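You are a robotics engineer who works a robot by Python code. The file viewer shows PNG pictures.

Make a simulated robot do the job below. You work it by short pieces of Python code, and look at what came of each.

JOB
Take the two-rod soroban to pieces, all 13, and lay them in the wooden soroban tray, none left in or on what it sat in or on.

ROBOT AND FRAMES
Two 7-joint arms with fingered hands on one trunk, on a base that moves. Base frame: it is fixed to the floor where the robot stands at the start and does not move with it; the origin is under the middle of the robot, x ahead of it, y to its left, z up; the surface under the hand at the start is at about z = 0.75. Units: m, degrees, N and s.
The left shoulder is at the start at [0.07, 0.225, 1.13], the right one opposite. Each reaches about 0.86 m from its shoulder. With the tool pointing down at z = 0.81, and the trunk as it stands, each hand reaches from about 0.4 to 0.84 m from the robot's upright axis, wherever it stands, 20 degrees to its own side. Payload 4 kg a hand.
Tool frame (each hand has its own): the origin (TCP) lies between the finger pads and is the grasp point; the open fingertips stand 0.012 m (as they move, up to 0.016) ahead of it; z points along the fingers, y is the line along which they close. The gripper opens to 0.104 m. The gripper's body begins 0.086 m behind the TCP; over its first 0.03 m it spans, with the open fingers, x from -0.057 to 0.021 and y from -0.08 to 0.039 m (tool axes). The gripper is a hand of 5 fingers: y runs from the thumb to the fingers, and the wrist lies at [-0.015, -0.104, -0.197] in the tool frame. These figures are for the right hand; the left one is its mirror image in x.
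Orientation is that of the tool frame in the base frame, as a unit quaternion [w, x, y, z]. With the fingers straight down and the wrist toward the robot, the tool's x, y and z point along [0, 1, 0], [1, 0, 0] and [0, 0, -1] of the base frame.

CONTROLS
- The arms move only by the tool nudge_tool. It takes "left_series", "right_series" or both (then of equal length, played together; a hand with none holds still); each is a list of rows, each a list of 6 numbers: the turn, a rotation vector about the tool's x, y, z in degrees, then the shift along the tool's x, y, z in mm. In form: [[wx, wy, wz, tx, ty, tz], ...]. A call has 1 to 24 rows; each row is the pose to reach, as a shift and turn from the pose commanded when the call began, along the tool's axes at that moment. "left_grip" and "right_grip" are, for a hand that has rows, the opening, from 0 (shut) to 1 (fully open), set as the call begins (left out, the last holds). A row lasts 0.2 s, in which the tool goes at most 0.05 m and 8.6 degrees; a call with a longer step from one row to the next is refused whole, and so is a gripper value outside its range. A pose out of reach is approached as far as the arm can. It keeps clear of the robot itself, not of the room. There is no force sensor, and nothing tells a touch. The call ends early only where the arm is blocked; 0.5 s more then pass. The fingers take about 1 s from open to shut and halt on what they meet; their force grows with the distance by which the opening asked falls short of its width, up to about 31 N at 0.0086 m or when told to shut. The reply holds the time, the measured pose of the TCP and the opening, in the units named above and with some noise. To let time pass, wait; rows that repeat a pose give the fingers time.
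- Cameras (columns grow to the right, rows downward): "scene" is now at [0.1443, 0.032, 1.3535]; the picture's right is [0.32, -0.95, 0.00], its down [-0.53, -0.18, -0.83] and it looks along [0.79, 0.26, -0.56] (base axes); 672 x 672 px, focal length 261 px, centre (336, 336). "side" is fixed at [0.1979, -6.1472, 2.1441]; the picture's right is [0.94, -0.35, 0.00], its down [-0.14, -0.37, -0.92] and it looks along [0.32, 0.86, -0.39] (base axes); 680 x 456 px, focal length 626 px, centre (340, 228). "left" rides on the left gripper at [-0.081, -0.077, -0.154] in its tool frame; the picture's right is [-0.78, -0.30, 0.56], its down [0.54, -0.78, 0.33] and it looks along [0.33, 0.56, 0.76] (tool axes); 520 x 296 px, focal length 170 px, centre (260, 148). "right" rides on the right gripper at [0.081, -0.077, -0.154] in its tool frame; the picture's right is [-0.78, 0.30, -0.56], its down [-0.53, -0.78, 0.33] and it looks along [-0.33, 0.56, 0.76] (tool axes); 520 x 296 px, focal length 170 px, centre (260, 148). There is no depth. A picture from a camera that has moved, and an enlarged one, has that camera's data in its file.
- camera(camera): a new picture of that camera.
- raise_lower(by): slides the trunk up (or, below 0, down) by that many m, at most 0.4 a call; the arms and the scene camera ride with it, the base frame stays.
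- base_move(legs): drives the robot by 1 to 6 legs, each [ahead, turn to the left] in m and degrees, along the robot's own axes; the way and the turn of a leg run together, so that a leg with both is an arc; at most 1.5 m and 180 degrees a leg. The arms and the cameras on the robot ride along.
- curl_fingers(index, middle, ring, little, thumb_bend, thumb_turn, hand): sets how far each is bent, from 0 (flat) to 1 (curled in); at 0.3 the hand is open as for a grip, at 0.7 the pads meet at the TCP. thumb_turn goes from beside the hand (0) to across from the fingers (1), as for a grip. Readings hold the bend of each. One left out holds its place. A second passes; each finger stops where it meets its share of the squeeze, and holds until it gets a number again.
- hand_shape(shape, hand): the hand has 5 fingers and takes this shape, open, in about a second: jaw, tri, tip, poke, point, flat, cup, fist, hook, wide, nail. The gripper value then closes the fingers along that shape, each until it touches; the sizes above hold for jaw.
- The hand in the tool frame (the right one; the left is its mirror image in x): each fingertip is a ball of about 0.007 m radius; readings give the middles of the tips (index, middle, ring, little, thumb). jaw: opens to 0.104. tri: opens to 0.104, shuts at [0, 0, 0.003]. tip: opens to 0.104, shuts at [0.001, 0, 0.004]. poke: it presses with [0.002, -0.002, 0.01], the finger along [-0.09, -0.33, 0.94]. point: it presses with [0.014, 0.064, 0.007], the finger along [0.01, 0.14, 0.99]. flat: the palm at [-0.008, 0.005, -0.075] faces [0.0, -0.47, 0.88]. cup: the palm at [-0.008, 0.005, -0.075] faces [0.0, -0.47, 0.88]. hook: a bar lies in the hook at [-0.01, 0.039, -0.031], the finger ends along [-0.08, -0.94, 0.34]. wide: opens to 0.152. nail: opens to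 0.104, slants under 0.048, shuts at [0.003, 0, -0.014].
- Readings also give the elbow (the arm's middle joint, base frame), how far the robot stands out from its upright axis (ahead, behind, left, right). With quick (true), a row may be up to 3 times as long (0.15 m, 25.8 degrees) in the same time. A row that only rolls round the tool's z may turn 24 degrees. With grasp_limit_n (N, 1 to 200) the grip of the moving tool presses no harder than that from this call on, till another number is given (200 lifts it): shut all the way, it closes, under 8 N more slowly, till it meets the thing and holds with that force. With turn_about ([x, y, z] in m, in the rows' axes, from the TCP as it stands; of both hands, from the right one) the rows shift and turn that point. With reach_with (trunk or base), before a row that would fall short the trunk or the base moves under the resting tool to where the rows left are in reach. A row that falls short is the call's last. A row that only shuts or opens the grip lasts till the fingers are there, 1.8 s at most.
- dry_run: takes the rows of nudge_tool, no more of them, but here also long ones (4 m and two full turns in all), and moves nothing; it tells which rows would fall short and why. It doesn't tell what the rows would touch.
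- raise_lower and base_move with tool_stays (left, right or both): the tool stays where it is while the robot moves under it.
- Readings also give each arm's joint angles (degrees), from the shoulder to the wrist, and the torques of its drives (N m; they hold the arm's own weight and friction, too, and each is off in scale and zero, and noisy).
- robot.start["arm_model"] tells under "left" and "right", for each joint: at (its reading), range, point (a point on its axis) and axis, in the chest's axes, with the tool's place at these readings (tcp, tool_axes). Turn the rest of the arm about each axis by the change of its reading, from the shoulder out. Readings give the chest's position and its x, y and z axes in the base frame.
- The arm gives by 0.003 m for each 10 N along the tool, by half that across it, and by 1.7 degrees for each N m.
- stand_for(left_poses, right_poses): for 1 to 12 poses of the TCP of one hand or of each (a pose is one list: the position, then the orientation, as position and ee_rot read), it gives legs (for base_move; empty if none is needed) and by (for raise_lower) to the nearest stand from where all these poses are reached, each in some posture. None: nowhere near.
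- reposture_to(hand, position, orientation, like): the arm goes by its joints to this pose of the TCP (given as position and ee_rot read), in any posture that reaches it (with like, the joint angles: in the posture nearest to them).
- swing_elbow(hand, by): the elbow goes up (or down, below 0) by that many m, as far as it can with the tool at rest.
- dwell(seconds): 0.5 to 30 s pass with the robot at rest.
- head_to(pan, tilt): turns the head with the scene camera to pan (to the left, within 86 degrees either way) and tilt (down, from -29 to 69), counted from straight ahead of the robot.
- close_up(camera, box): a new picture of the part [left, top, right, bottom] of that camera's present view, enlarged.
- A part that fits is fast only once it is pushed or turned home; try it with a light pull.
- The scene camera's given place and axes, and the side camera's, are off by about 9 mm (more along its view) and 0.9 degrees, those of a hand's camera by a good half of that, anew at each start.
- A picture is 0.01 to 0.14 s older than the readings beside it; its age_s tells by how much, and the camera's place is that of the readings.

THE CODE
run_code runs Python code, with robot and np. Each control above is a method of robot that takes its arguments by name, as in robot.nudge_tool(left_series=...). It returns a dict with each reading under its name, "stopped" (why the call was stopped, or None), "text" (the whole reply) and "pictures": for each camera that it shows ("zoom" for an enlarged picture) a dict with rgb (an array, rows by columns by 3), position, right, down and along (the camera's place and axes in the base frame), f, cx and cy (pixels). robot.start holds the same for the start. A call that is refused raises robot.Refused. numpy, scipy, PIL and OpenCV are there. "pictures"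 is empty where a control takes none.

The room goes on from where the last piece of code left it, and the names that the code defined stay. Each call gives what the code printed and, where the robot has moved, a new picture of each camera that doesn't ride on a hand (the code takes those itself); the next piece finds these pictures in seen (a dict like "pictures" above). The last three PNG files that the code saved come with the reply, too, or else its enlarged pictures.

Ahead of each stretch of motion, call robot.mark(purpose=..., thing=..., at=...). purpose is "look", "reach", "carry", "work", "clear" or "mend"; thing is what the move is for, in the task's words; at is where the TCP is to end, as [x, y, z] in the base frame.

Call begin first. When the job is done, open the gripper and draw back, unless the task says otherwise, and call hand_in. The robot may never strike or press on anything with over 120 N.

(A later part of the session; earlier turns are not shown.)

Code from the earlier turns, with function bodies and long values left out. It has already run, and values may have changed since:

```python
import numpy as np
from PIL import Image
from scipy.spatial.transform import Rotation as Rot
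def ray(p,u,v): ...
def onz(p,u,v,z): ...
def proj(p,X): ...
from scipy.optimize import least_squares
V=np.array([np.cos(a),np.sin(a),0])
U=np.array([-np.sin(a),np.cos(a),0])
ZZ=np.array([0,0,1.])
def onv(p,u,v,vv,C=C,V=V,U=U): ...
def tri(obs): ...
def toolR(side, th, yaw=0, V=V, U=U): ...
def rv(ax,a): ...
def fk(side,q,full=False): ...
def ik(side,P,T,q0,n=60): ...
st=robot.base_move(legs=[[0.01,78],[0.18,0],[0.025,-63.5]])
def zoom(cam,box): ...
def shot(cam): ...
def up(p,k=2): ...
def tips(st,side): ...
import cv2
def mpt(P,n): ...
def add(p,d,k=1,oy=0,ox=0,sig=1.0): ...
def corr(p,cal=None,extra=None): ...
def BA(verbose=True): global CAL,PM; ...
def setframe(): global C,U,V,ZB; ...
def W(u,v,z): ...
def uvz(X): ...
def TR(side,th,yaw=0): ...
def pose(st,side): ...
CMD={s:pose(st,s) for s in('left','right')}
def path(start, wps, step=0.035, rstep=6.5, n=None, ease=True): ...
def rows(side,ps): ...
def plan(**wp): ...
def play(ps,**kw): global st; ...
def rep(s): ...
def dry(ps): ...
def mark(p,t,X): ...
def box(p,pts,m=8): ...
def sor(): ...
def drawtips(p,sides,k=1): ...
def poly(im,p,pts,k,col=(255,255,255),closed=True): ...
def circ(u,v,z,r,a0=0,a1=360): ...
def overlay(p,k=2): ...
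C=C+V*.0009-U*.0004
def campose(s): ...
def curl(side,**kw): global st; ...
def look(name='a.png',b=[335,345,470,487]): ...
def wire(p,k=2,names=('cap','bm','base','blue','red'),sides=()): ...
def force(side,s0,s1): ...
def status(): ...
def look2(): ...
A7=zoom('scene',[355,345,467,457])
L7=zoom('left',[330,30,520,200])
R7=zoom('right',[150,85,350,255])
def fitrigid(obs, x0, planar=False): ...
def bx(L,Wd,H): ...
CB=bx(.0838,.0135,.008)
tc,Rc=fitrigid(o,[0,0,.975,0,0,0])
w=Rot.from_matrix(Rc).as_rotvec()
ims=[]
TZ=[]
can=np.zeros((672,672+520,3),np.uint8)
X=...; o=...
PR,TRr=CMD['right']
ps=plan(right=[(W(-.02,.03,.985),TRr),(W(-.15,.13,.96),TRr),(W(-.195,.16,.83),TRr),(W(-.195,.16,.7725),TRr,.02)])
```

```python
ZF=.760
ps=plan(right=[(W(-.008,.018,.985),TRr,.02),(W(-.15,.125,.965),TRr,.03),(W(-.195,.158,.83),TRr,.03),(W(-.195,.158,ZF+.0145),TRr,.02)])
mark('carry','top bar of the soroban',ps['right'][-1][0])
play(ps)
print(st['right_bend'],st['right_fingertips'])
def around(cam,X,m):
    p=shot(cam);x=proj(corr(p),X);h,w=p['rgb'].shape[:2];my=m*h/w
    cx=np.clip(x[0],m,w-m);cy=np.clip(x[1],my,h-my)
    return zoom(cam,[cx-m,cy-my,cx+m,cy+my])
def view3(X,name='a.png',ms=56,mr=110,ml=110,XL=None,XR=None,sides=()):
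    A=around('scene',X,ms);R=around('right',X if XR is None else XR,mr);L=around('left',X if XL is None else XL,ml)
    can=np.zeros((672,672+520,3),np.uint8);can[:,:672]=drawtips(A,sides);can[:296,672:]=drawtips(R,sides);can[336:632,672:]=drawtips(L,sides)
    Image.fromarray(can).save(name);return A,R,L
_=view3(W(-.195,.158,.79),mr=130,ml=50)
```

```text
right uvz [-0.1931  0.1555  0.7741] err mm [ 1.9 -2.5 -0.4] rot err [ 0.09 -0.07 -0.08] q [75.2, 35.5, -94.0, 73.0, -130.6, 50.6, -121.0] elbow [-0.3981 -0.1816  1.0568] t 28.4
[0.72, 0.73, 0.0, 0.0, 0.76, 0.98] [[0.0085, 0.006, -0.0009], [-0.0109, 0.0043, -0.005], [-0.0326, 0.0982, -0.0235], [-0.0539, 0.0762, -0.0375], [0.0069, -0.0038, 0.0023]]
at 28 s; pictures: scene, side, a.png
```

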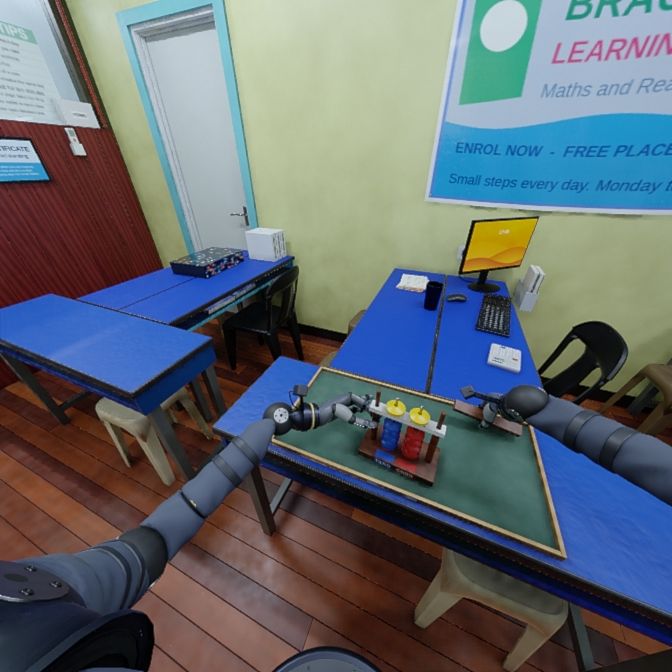

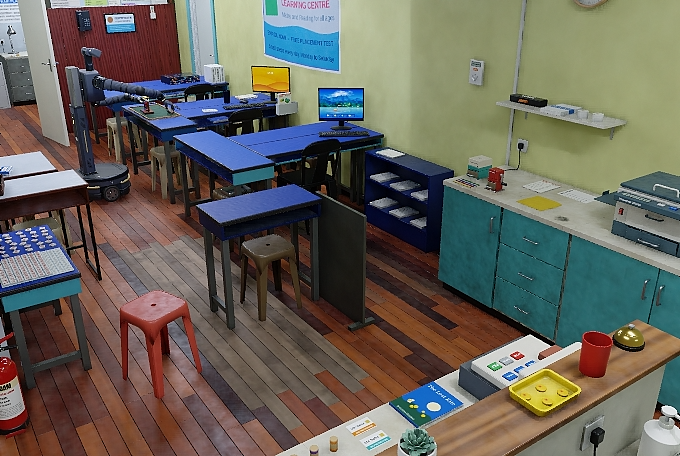

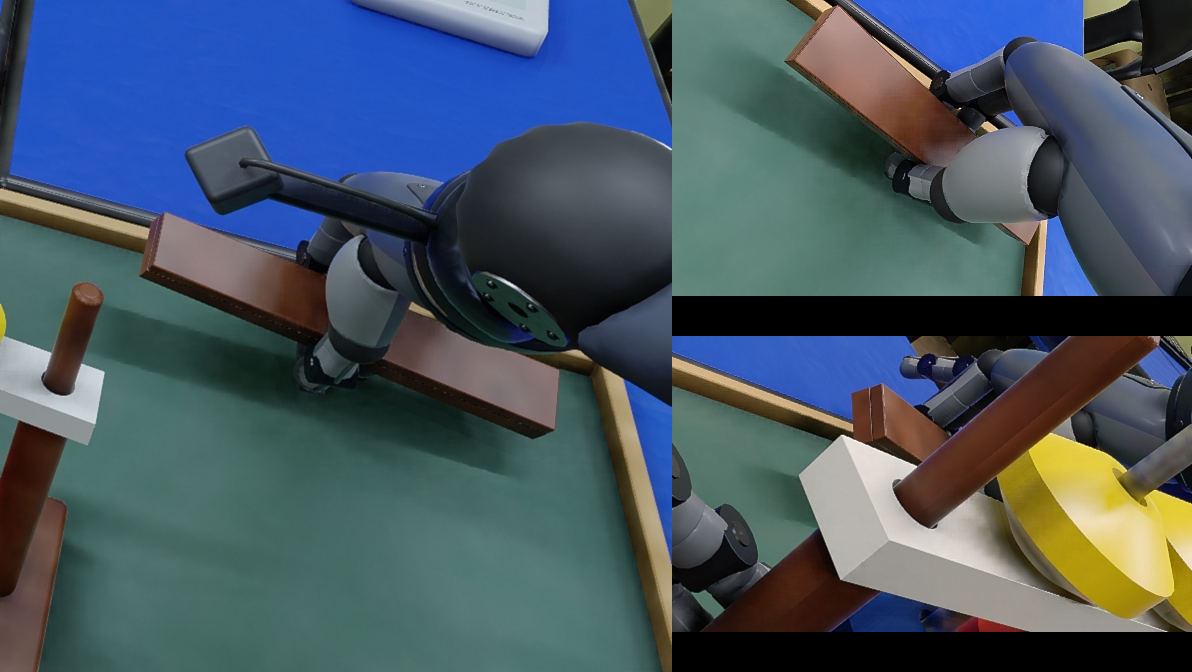

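```python
mark('clear','top bar of the soroban',CMD['right'][0])
curl('right',index=.61,middle=.61,thumb_bend=.61)
_=view3(W(-.195,.158,.79),'b.png',mr=130,ml=50)
curl('right',index=.47,middle=.47,thumb_bend=.47)
_=view3(W(-.195,.158,.79),mr=130,ml=50)
```

```text
right stopped None bend [0.62, 0.61, 0.0, 0.0, 0.48, 0.99] open 0.0242 t 29.7
 tips [[0.0053, 0.0178, 0.0041], [-0.0112, 0.0186, 0.0039], [-0.0326, 0.0982, -0.0235], [-0.0522, 0.0769, -0.0374], [0.004, -0.0207, 0.0029]]
 uvz [[-0.1903, 0.1738, 0.7715], [-0.2068, 0.1746, 0.7717], [-0.1915, 0.1353, 0.7727]]
right stopped None bend [0.47, 0.47, 0.0, 0.0, 0.53, 0.98] open 0.0597 t 30.9
 tips [[0.0063, 0.0367, 0.0038], [-0.0108, 0.0366, 0.0038], [-0.0326, 0.0982, -0.0235], [-0.0539, 0.0774, -0.0365], [0.0028, -0.0374, 0.0029]]
 uvz [[-0.1893, 0.1928, 0.7718], [-0.2064, 0.1926, 0.7717], [-0.1927, 0.1186, 0.7725]]
at 31 s; pictures: scene, side, b.png, a.png
```

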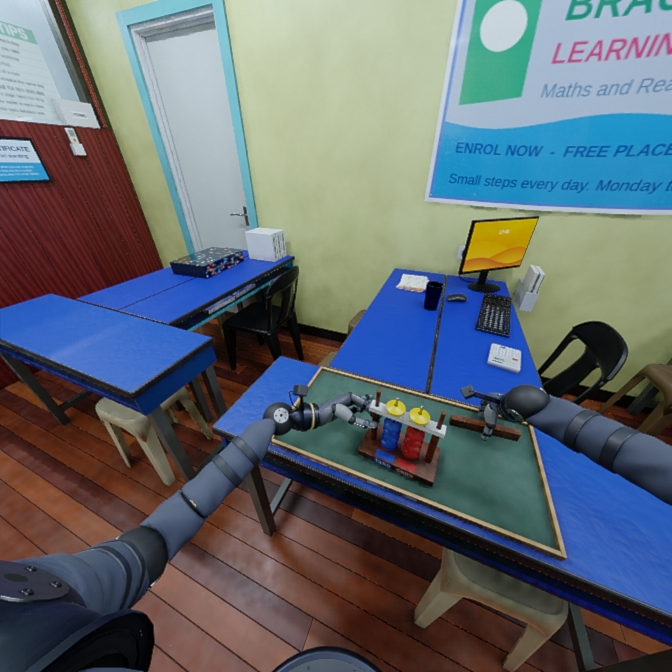

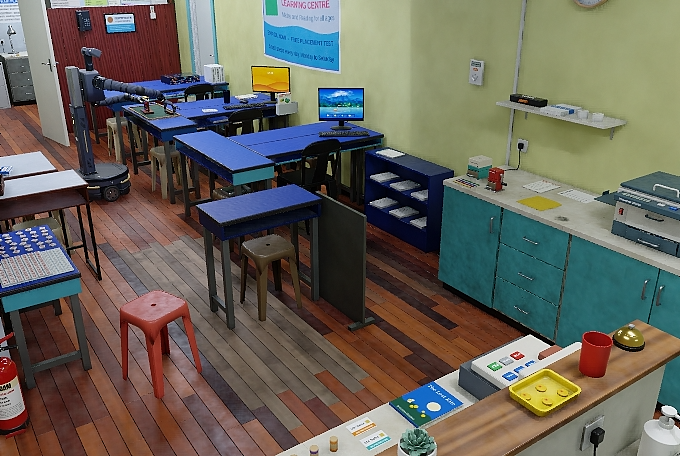

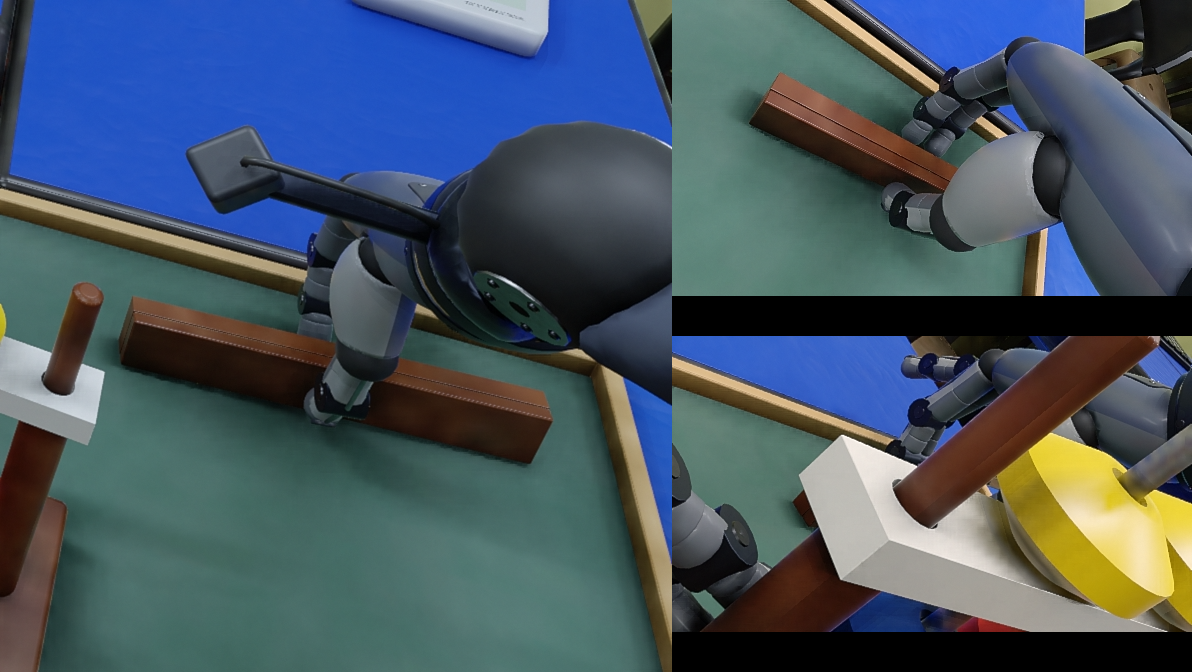

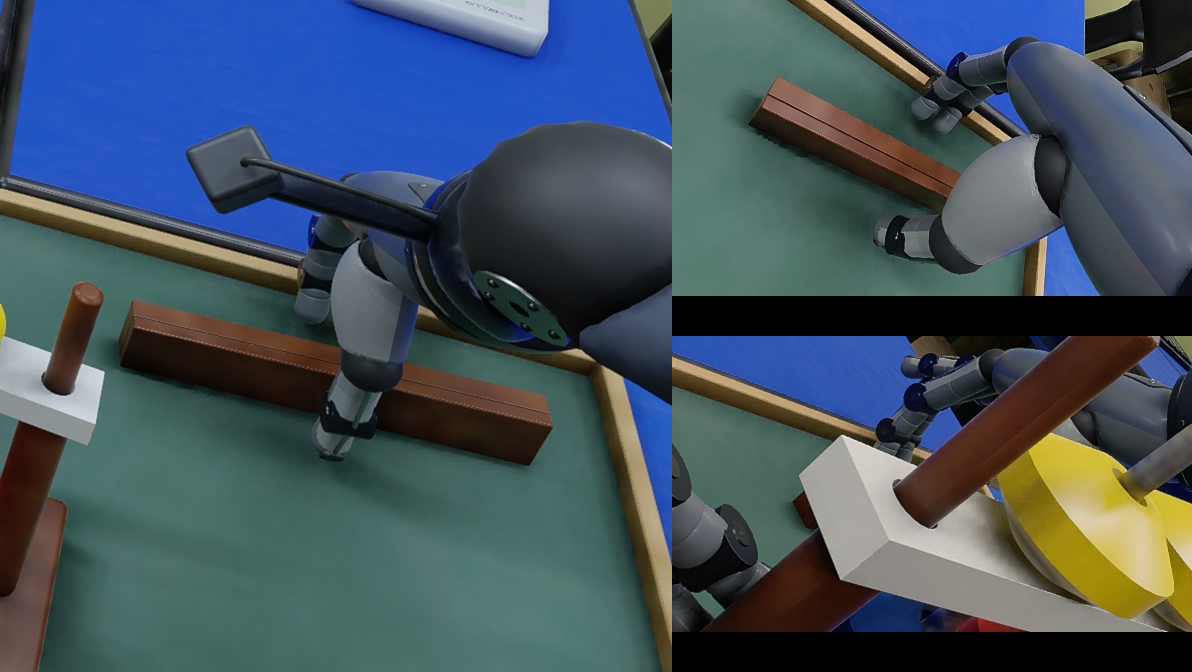

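```python
FC=np.array([.0032,-.006]);FY=-4.0
def FW(u,v,z):
    return W(FC[0],FC[1],z)+rv(ZZ,np.radians(FY))@(U*u+V*v)
ZY=ZB+.1305
Ty=TR('right',0,FY);G3=np.array([-.002,0,.004])
Py=FW(-.026,0,ZY)-Ty@G3
ps=plan(right=[(W(-.195,.155,.83),TRr),(W(-.16,.11,.945),TRr),(W(-.07,.03,.975),Ty),(Py+ZZ*.04,Ty,.025),(Py,Ty,.018)])
print(np.array([uvz(p[0]) for p in ps['right']]))
mark('reach','yellow bead on the ones rod',Py)
play(ps,grasp_limit_n=8)
_=view3(FW(-.026,0,ZY),mr=80,ml=60,sides=['right'])
print(uvz(tips(st,'right')),uvz(FW(-.026,0,ZY)))
```

```text
[[-0.1954  0.1576  0.7899]
 [-0.1952  0.156   0.8182]
 [-0.1933  0.1519  0.8513]
 [-0.1863  0.1422  0.8867]
 [-0.1755  0.1286  0.919 ]
 [-0.1628  0.1133  0.9419]
 [-0.1459  0.0955  0.9546]
 [-0.1205  0.0724  0.9652]
 [-0.0926  0.0486  0.9725]
 [-0.0686  0.0289  0.975 ]
 [-0.0452  0.0107  0.9709]
 [-0.0256 -0.0041  0.962 ]
 [-0.0207 -0.0077  0.9511]
 [-0.0207 -0.0077  0.9353]
 [-0.0207 -0.0077  0.9214]
 [-0.0207 -0.0077  0.915 ]]
right uvz [-0.0208 -0.0065  0.9174] err mm [-0.1  1.2  2.4] rot err [-0.16 -0.01  0.26] q [89.5, 23.9, -92.2, 107.3, -128.1, 89.4, -87.6] elbow [-0.3383 -0.1458  1.1247] t 34.5
[[-0.0169  0.0305  0.9136]
 [-0.034   0.0293  0.9136]
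 [-0.0597  0.0894  0.941 ]
 [-0.0801  0.0673  0.9555]
 [-0.0156 -0.0436  0.9145]] [-0.0227 -0.0078  0.911 ]
at 34 s; pictures: scene, side, a.png
```

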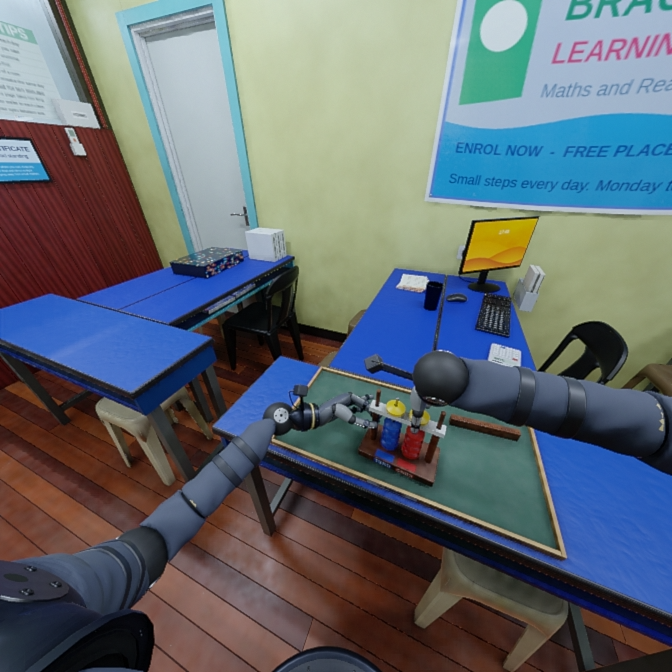

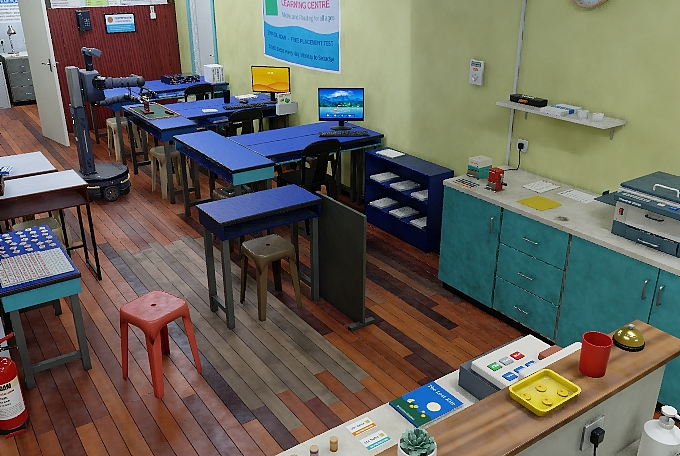

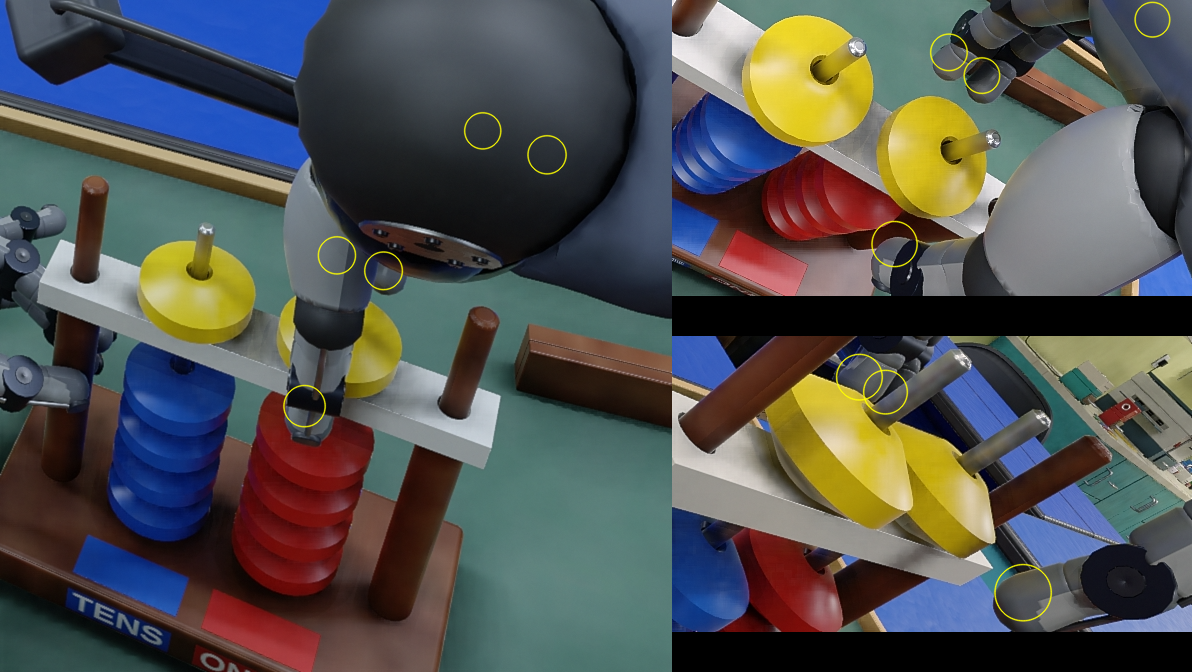

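```python
curl('right',index=.62,middle=.62,thumb_bend=.565)
_=view3(FW(-.026,0,ZY),'b.png',mr=80,ml=60,sides=['right'])
mark('work','yellow bead on the ones rod',Py+ZZ*.055)
play(plan(right=[(Py+ZZ*.055,Ty,.014)]))
print(st['right_opening'],st['right_fingertips'])
_=view3(FW(-.026,0,ZY+.035),mr=80,ml=70,sides=['right'])
```

```text
right stopped None bend [0.56, 0.56, 0.0, 0.0, 0.56, 0.98] open 0.0374 t 35.8
 tips [[0.006, 0.0244, 0.0048], [-0.0109, 0.0247, 0.0054], [-0.0326, 0.0982, -0.0235], [-0.0545, 0.0775, -0.038], [0.003, -0.0288, 0.0022]]
 uvz [[-0.0167, 0.0187, 0.912], [-0.0336, 0.0179, 0.9114], [-0.0161, -0.0346, 0.9146]]
right uvz [-0.0202 -0.0089  0.9697] err mm [ 0.6 -1.3 -0.3] rot err [-0.09  0.07  0.26] q [94.4, 23.8, -88.3, 107.3, -122.2, 92.9, -90.0] elbow [-0.3376 -0.1465  1.1557] t 37.5
0.0366 [[0.0056, 0.0239, 0.0049], [-0.0096, 0.0229, 0.005], [-0.0326, 0.0982, -0.0235], [-0.0545, 0.0775, -0.038], [0.0051, -0.0268, 0.0043]]
at 37 s; pictures: scene, side, b.png, a.png
```

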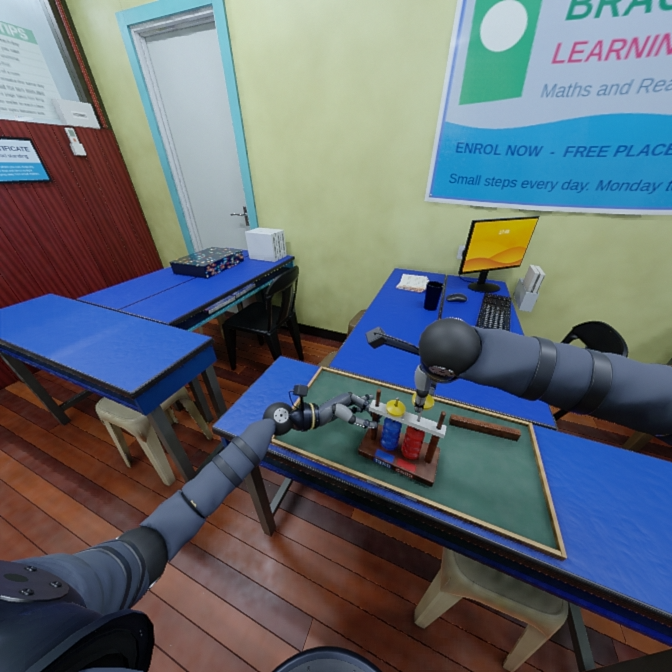

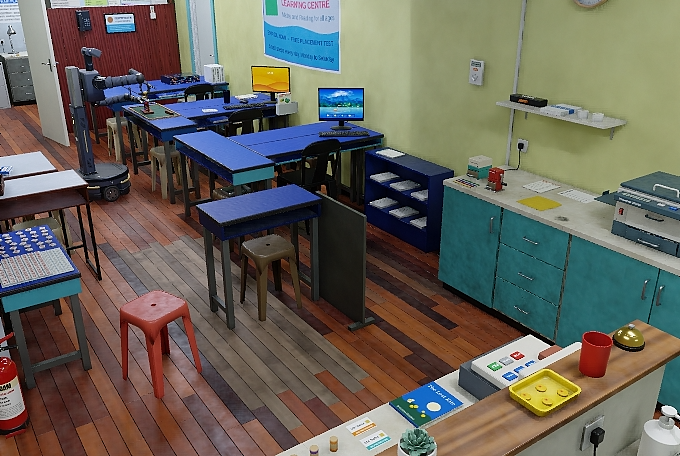

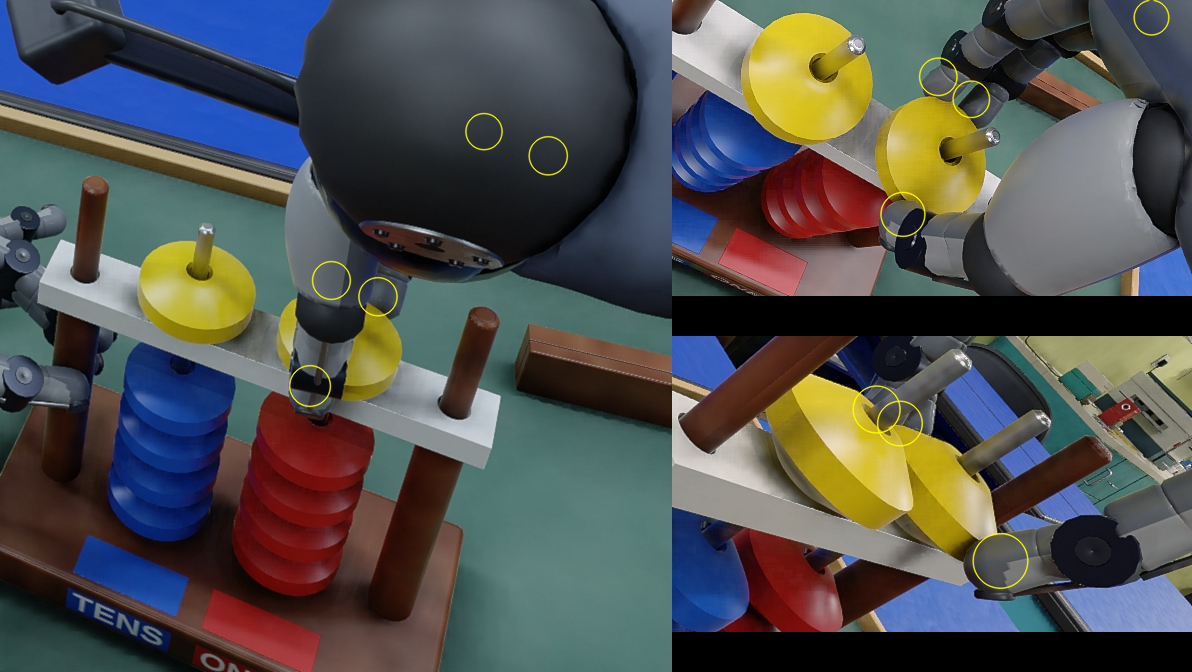

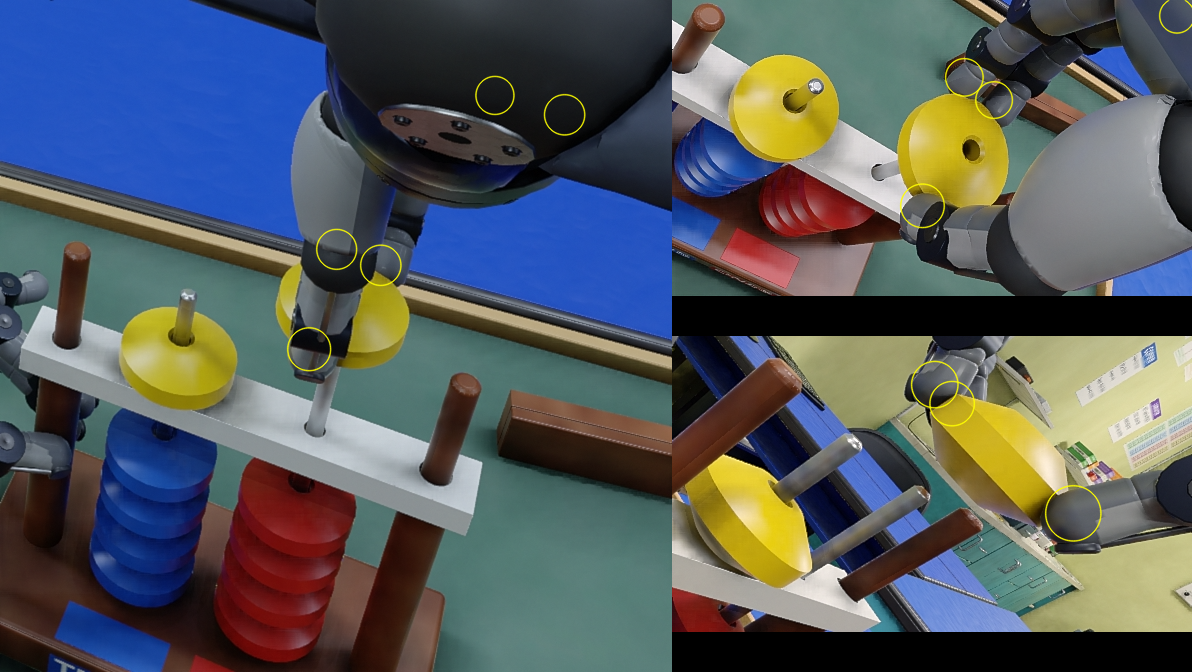

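```python
mark('clear','soroban frame',CMD['left'][0])
curl('left',index=.46,middle=.46,thumb_bend=.46,little=0,ring=0)
def handpts(side,tp=None):
    # spheres (x,y,z,r) in the tool frame
    m=1 if side=='right' else -1
    tp=np.array(tp if tp is not None else st[side+'_fingertips'])*[m,1,1];S=[];N=[]
    def seg(a,b,r0,r1,name,n=6):
        for t in np.linspace(0,1,n): S.append(np.r_[np.array(a)*(1-t)+np.array(b)*t,r0*(1-t)+r1*t]);N.append(name)
    for x in(.011,-.005,-.02,-.034,-.047):
        seg((x,-.058,-.121),(x,.028 if x>-.04 else .018,-.075 if x>-.04 else -.080),.011,.011,'palm',10)
    for i,(kx,ky,kz) in enumerate([(.011,.032,-.070),(-.009,.035,-.068),(-.028,.032,-.070),(-.047,.022,-.075)]):
        k=np.array([kx,ky,kz]);t=tp[i];L=[.084,.086,.083,.069][i];d=np.linalg.norm(t-k);h=np.sqrt(max(L*L-d*d,0))/2
        n=np.array([0,(t-k)[2],-(t-k)[1]]);n/=np.linalg.norm(n);mid=(k+t)/2+n*h
        seg(k,mid,.009,.009,'f%d'%i);seg(mid,t,.009,.007,'f%d'%i)
    b=np.array([0,-.05,-.1]);t=tp[4];mid=b+(t-b)*.45+[0,-.008,0]
    seg(b,mid,.016,.015,'thumb');seg(mid,t,.011,.008,'thumb')
    seg((-.015,-.072,-.150),(-.015,-.104,-.197),.042,.046,'wrist',3);seg((.02,-.085,-.165),(.088,-.084,-.166),.012,.02,'cam',4)
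    S=np.array(S);S[:,0]*=m;return S,N
def segd(X,a,b):
    t=np.clip((X-a)@(b-a)/((b-a)@(b-a)),0,1);return np.linalg.norm(X-(a+t[:,None]*(b-a)),axis=1)
def boxd(L,h): d=np.abs(L)-h;return np.linalg.norm(np.maximum(d,0),axis=1)+np.minimum(d.max(1),0)
def beadd(X,c):
    r=np.linalg.norm((X-c)[:,:2],axis=1);z=np.abs((X-c)[:,2]);Q=np.c_[r,z,0*r]
    return np.minimum.reduce([segd(Q,np.array(a),np.array(b)) for a,b in[((.022,0,0),(.022,.004,0)),((.022,.004,0),(.006,.011,0)),((.006,.011,0),(0,.011,0))]])
BEADS={'yL':(.026,ZY)};BEADS.update({'b%d'%i:(.026,ZB+.012+.022*i) for i in range(4)});BEADS.update({'r%d'%i:(-.026,ZB+.012+.022*i) for i in range(4)})
PLACED={};BARS={'cap':(-.19,.156,.084,.009,.027)};BEAM=True
def obst(X):
    D={};Q=uvz(X);Rf=rv(ZZ,np.radians(FY));Lf=np.c_[(X-FW(0,0,0))@(Rf@U),(X-FW(0,0,0))@(Rf@V),X[:,2]]
    D['floor']=X[:,2]-ZF
    D['rim']=np.minimum.reduce([boxd(Q-[0,-.094,.76],np.array([.32,.005,.011])),boxd(Q-[0,.215,.76],np.array([.32,.006,.011])),boxd(Q-[.315,.06,.76],np.array([.005,.16,.011])),boxd(Q-[-.315,.06,.76],np.array([.005,.16,.011]))])
    D['base']=boxd(Lf-[0,0,ZB-.01],np.array([.09,.047,.01]))
    for s in(1,-1):
        D['post%d'%s]=np.minimum(segd(X,FW(s*.068,0,ZB),FW(s*.068,0,.881))-.008,segd(X,FW(s*.068,0,ZB),FW(s*.068,0,.941))-.005)
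        D['rod%d'%s]=segd(X,FW(s*.026,0,ZB),FW(s*.026,0,.94))-.003
    if BEAM: D['beam']=boxd(Lf-[0,0,ZB+.113],np.array([.082,.012,.006]))
    for k,(u,z) in BEADS.items(): D[k]=beadd(X,FW(u,0,z))
    for k,(u,v) in PLACED.items(): D['p_'+k]=beadd(X,W(u,v,ZF+.012))
    for k,(u,v,a,b,h) in BARS.items(): D['p_'+k]=boxd(Q-[u,v,ZF+h/2],np.array([a,b,h/2]))
    return D
def check(ps,tp={},lim=.012,skip=(),held={}):
    out={};Xs={}
    for s,p in ps.items():
        S,N=handpts(s,tp.get(s));Xs[s]=[]
        if s in held: S=np.vstack([S,held[s]]);N=N+['held']*len(held[s])
        for i,(P,T) in enumerate(p):
            X=P+S[:,:3]@T.T;Xs[s].append((X,S[:,3]))
            for k,d in obst(X).items():
                if k in skip: continue
                d=d-S[:,3];j=d.argmin();key=(s,k)
                if key not in out or d[j]<out[key][0]: out[key]=(d[j],N[j],i)
    print('clearances mm:',[(k[0][0],k[1],round(v[0]*1000,1),v[1],v[2]) for k,v in out.items() if v[0]<lim])
    if len(ps)==2:
        n=max(len(p) for p in ps.values());g=lambda s,i:Xs[s][min(i,len(Xs[s])-1)]
        dd=[(np.linalg.norm(g('left',i)[0][:,None]-g('right',i)[0][None],axis=2)-g('left',i)[1][:,None]-g('right',i)[1][None]).min() for i in range(n)]
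        print('hand-hand min',round(min(dd),3),int(np.argmin(dd)))
def frameover(p,k=1,sides=()):
    im=drawtips(p,sides,k);g=(0,255,0)
    for s in(1,-1):
        poly(im,p,[FW(s*a,b,ZB+.0003) for a,b in[(.0051,-.0444),(.047,-.0444),(.047,-.0269),(.0051,-.0269)]],k,g)
        poly(im,p,[FW(s*.068+.005*np.cos(a),.005*np.sin(a),.9445) for a in np.linspace(0,6.28,20)],k,g)
        poly(im,p,[FW(s*.026+.003*np.cos(a),.003*np.sin(a),.9415) for a in np.linspace(0,6.28,20)],k,g)
    poly(im,p,[FW(a,b,ZB) for a,b in[(.0894,-.0477),(-.0894,-.0477),(-.0894,.046),(.0894,.046)]],k,g)
    return im
def patches(p):
    # image-based pose of the base from its blue and red label patches (centroids in the base-top plane)
    q=corr(p);g=np.arange(-.075,.075,.0004);h=np.arange(-.075,-.005,.0004);uu,vv=np.meshgrid(g,h)
    Rf=rv(ZZ,np.radians(FY));X=FW(0,0,ZB+.0003)+uu[...,None]*(Rf@U)+vv[...,None]*(Rf@V);Q=X-q['position']
    mx=(q['cx']+q['f']*(Q@q['right'])/(Q@q['along'])-.5).astype(np.float32);my=(q['cy']+q['f']*(Q@q['down'])/(Q@q['along'])-.5).astype(np.float32)
    return cv2.remap(p['rgb'],mx,my,cv2.INTER_LINEAR),g,h
A8=zoom('scene',[345,385,457,497]);R8=around('right',FW(0,0,.85),100);L8=around('left',FW(0,0,.85),130)
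can=np.zeros((672,672+520,3),np.uint8);can[:,:672]=frameover(A8);can[:296,672:]=frameover(R8);can[336:632,672:]=frameover(L8)
Image.fromarray(can).resize((1788,1008),Image.BICUBIC).save('a.png')
Image.fromarray(np.vstack([patches(p)[0][::-1,::-1] for p in(A8,R8,L8)])).resize((750,1050)).save('b.png')
```

```text
left stopped None bend [0.49, 0.47, 0.0, 0.0, 0.48, 1.0] open 0.0579 t 38.7
 tips [[-0.0064, 0.0328, 0.0049], [0.0102, 0.0369, 0.0039], [0.0328, 0.098, -0.0236], [0.053, 0.0761, -0.0356], [0.0058, -0.0385, 0.002]]
 uvz [[0.0673, 0.0316, 0.8503], [0.0727, 0.0357, 0.8345], [0.0733, -0.0397, 0.8393]]
at 39 s; pictures: scene, side, a.png, b.png
```

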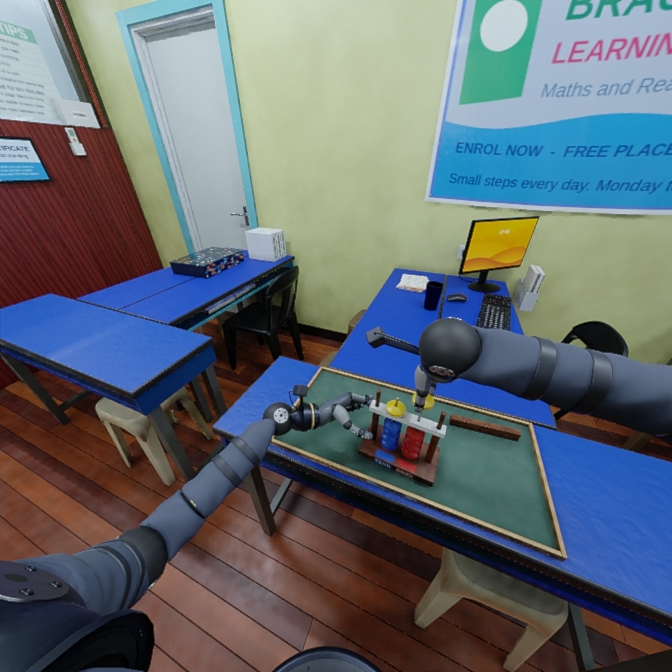

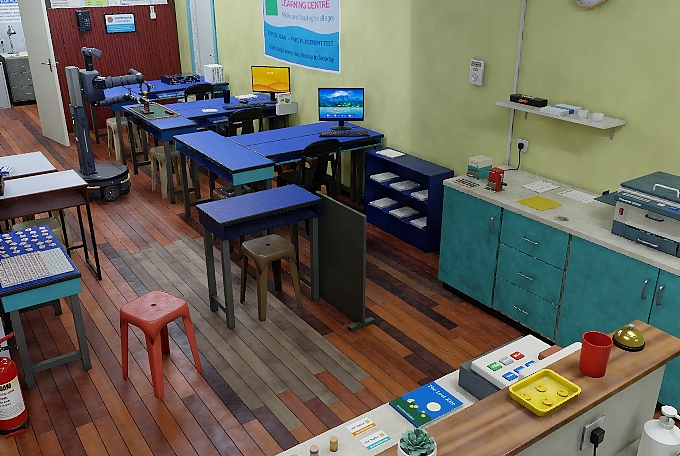

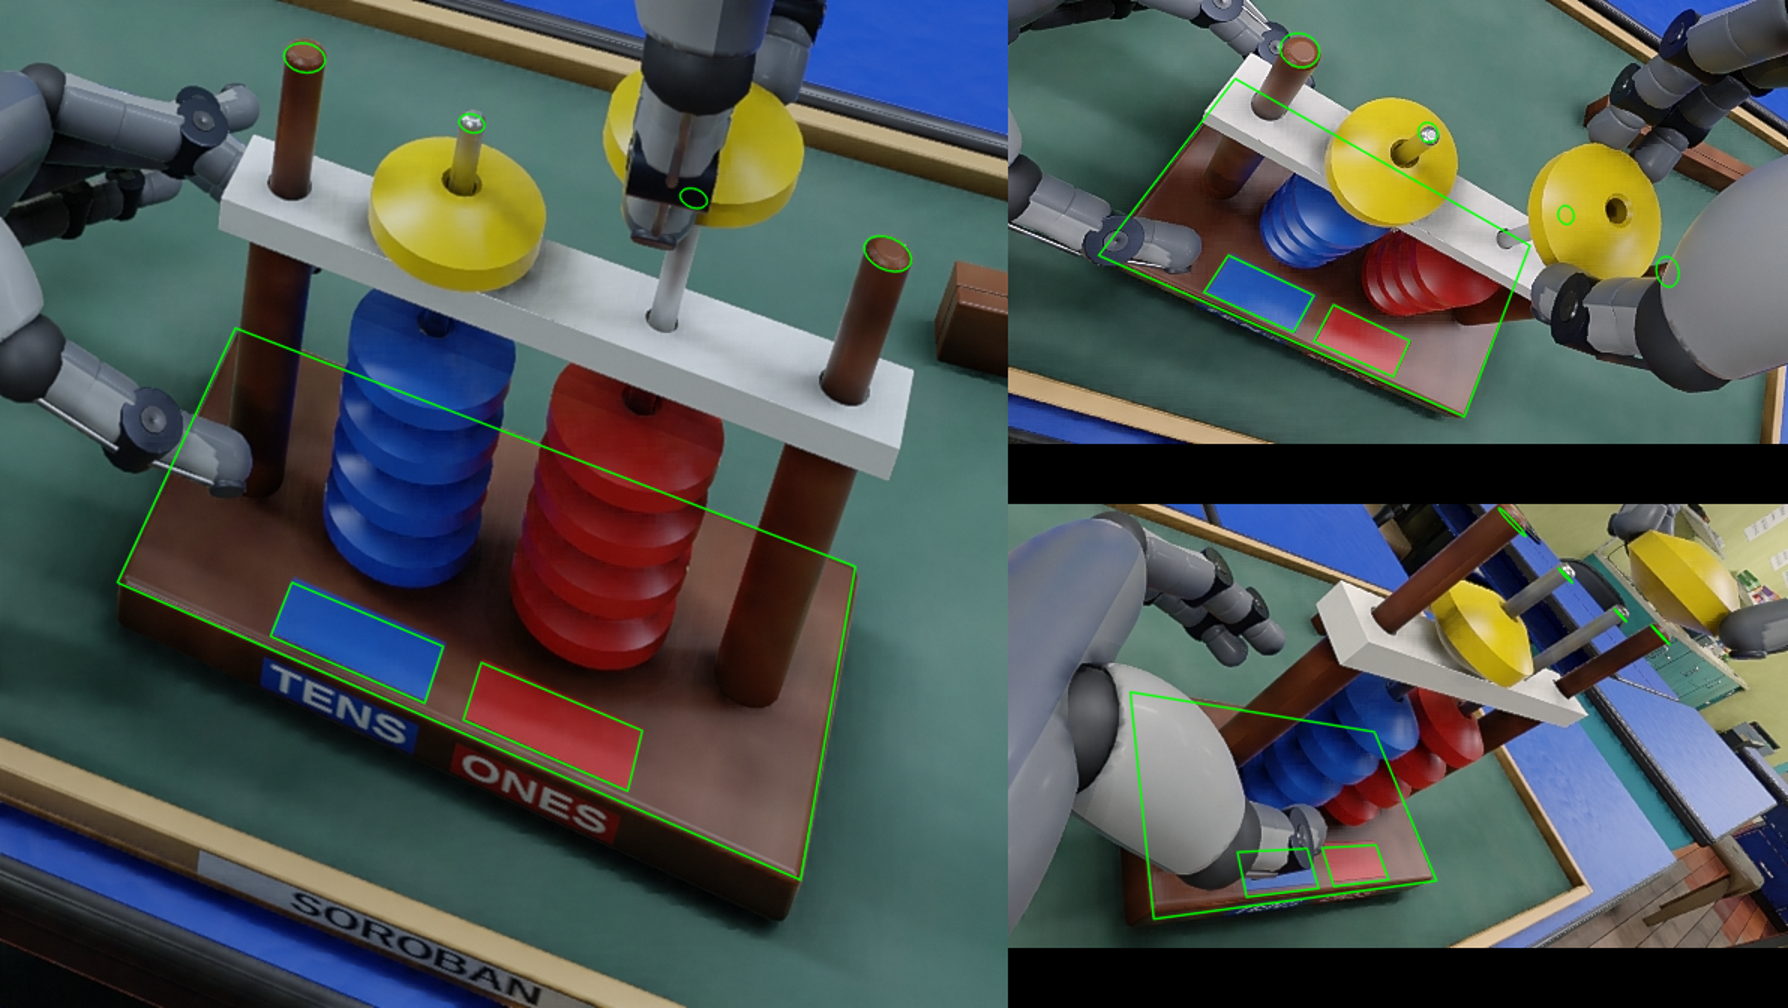

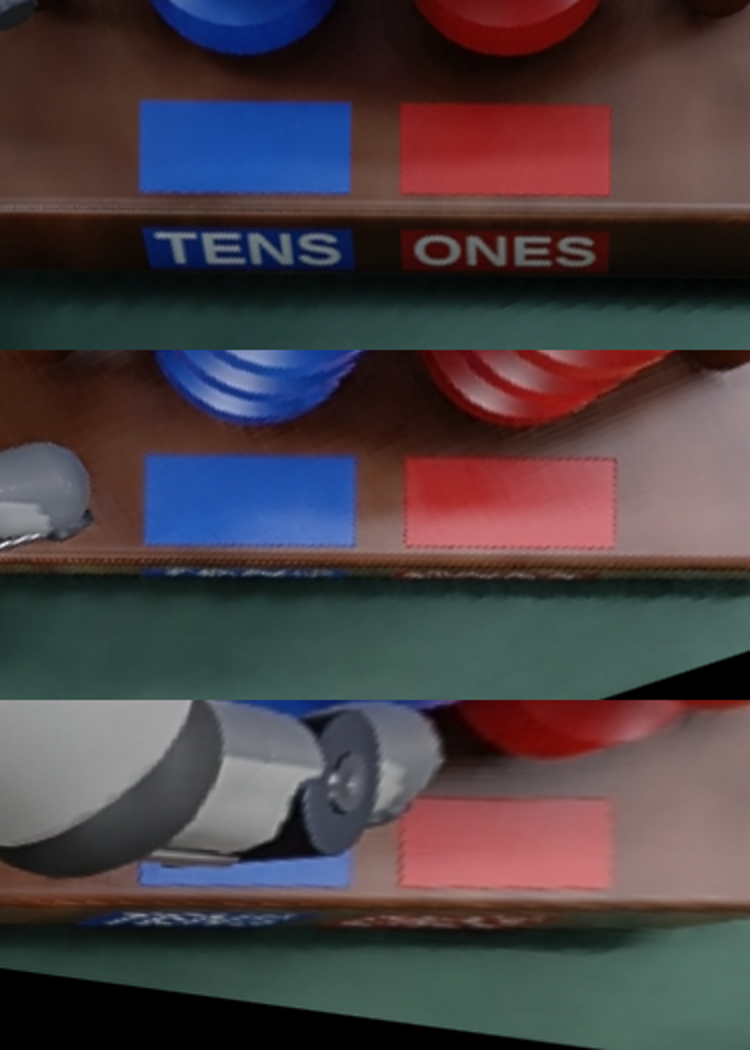

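```python
def patchpose(p):
    im,g,h=patches(p);hsv=cv2.cvtColor(im,cv2.COLOR_RGB2HSV).astype(int);f=im.astype(float)
    res=[]
    for u0,mask in((.026,(f[...,2]>1.5*f[...,0]+20)&(f[...,2]>1.2*f[...,1])),(-.026,(f[...,0]>1.55*f[...,1])&(f[...,0]>115)&(f[...,2]>=f[...,1]-2))):
        mask=cv2.morphologyEx(mask.astype(np.uint8),cv2.MORPH_OPEN,np.ones((3,3)));n,lab,stt,cen=cv2.connectedComponentsWithStats(mask)
        best=None
        for i in range(1,n):
            w_,h_,a_=stt[i,2]*.4,stt[i,3]*.4,stt[i,4]*.16
            if 38<w_<48 and 15<h_<25 and 660<a_<830:
                c=np.array([g[0]+cen[i,0]*.0004,h[0]+cen[i,1]*.0004]);best=c
        res.append(best)
    return res
print([patchpose(p) for p in(A8,R8)])
FY=-4.3
Ty_=TR('right',0,0);spot=(-.15,-.033)
Pp=W(*spot,ZF+.012)-Ty_@np.array([-.003,0,.0045])
TyL=TR('left',0,FY);PyL=FW(.026,0,ZY)-TyL@np.array([.002,0,.004])
wpR=[(W(-.075,-.03,.976),Ty),(W(-.14,-.036,.94),Ty_),(Pp+ZZ*.05,Ty_),(Pp,Ty_,.02)]
wpL=[(FW(.075,0,.885),TR('left',52,FY)),(FW(.05,0,.925),TR('left',22,FY)),(PyL+ZZ*.018,TyL),(PyL,TyL,.015)]
ps={'right':path(CMD['right'],wpR),'left':path(CMD['left'],wpL)}
def heldbead(c,ax):
    ax=np.array(ax)/np.linalg.norm(ax);a=np.cross(ax,[0,1,0]);a/=np.linalg.norm(a);b=np.cross(ax,a)
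    return np.array([np.r_[c+.018*(a*np.cos(t)+b*np.sin(t)),.0045] for t in np.linspace(0,6.28,12,endpoint=False)]+[np.r_[c,.011]])
check(ps,held={'right':heldbead(np.array([-.003,0,.0045]),[0,0,1])});print({s:len(p) for s,p in ps.items()})
N=max(len(p) for p in ps.values());dry({s:p+[p[-1]]*(N-len(p)) for s,p in ps.items()})
```

```text
[[array([ 0.0258, -0.0348]), array([-0.0267, -0.0354])], [array([ 0.0249, -0.0354]), array([-0.0276, -0.036 ])]]
clearances mm: [('r', 'floor', np.float64(1.0), 'held', 11), ('l', 'yL', np.float64(4.9), 'f0', 14)]
hand-hand min 0.079 14
{'right': 12, 'left': 15}
{'right': 15, 'left': 15} every row is in reach
left fingertips at the last pose, as now bent (base frame): [[0.6, 0.388, 0.909], [0.601, 0.406, 0.91], [0.658, 0.438, 0.939], [0.633, 0.454, 0.951], [0.527, 0.388, 0.911]]
right fingertips at the last pose, as now bent (base frame): [[0.602, 0.224, 0.772], [0.605, 0.208, 0.772], [0.683, 0.204, 0.801], [0.668, 0.178, 0.815], [0.553, 0.21, 0.773]]
at 39 s; pictures: scene, side
```

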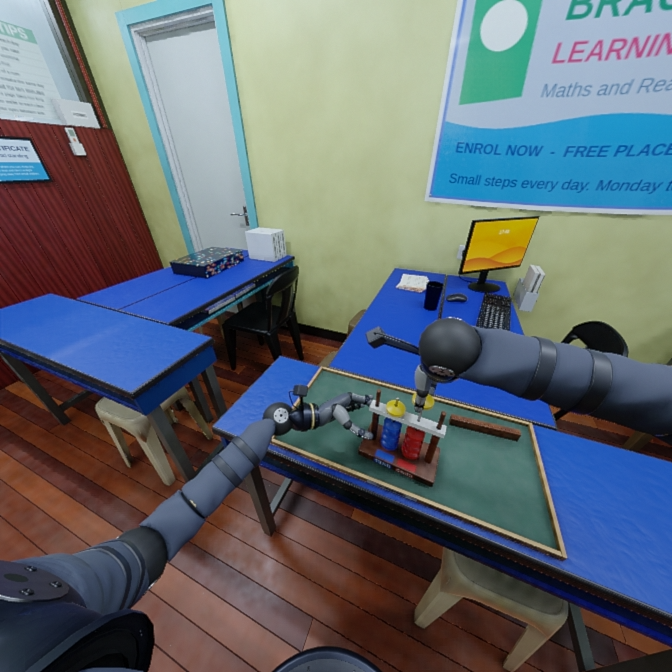

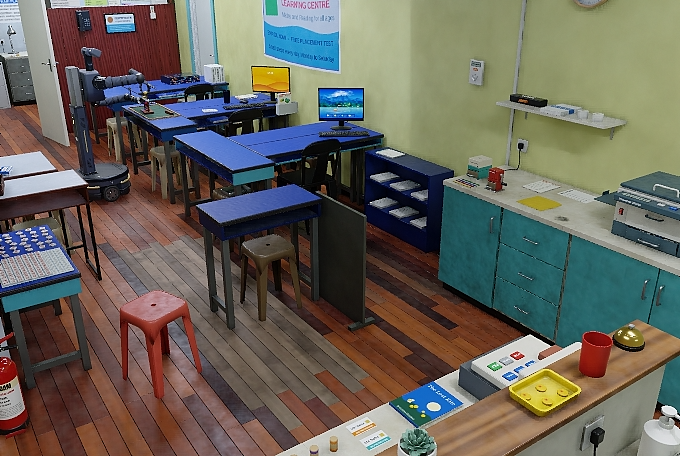

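```python
mark('carry','yellow bead from the ones rod',Pp)
play(ps,grasp_limit_n=8)
_=view3(FW(-.04,0,.86),ms=70,mr=80,ml=80,XR=W(*spot,.77),XL=FW(.026,0,ZY),sides=['left'])
print(uvz(tips(st,'left'))[[0,1,4]],uvz(FW(.026,0,ZY)),uvz(tips(st,'right'))[[0,1,4]])
```

```text
right uvz [-0.1456 -0.0325  0.7755] err mm [ 1.4  0.5 -1. ] rot err [-0.48 -0.06 -0.24] q [72.9, 45.7, -100.0, 116.7, -149.4, 72.7, -90.2] elbow [-0.4498 -0.2129  1.0554] t 42.2
left uvz [ 0.0275 -0.0036  0.9132] err mm [ 0.4  0.6 -1.8] rot err [0.16 0.01 0.39] q [60.0, 17.3, -57.9, 105.7, 31.8, -98.3, 55.3] elbow [ 0.3044 -0.2198  0.9758] t 42.2
[[ 0.0188  0.0338  0.9097]
 [ 0.0358  0.0352  0.9088]
 [ 0.036  -0.0416  0.9112]] [ 0.0291 -0.0041  0.911 ] [[-0.1402 -0.0086  0.7705]
 [-0.1554 -0.0096  0.7706]
 [-0.1405 -0.0593  0.7712]]
at 42 s; pictures: scene, side, a.png
```

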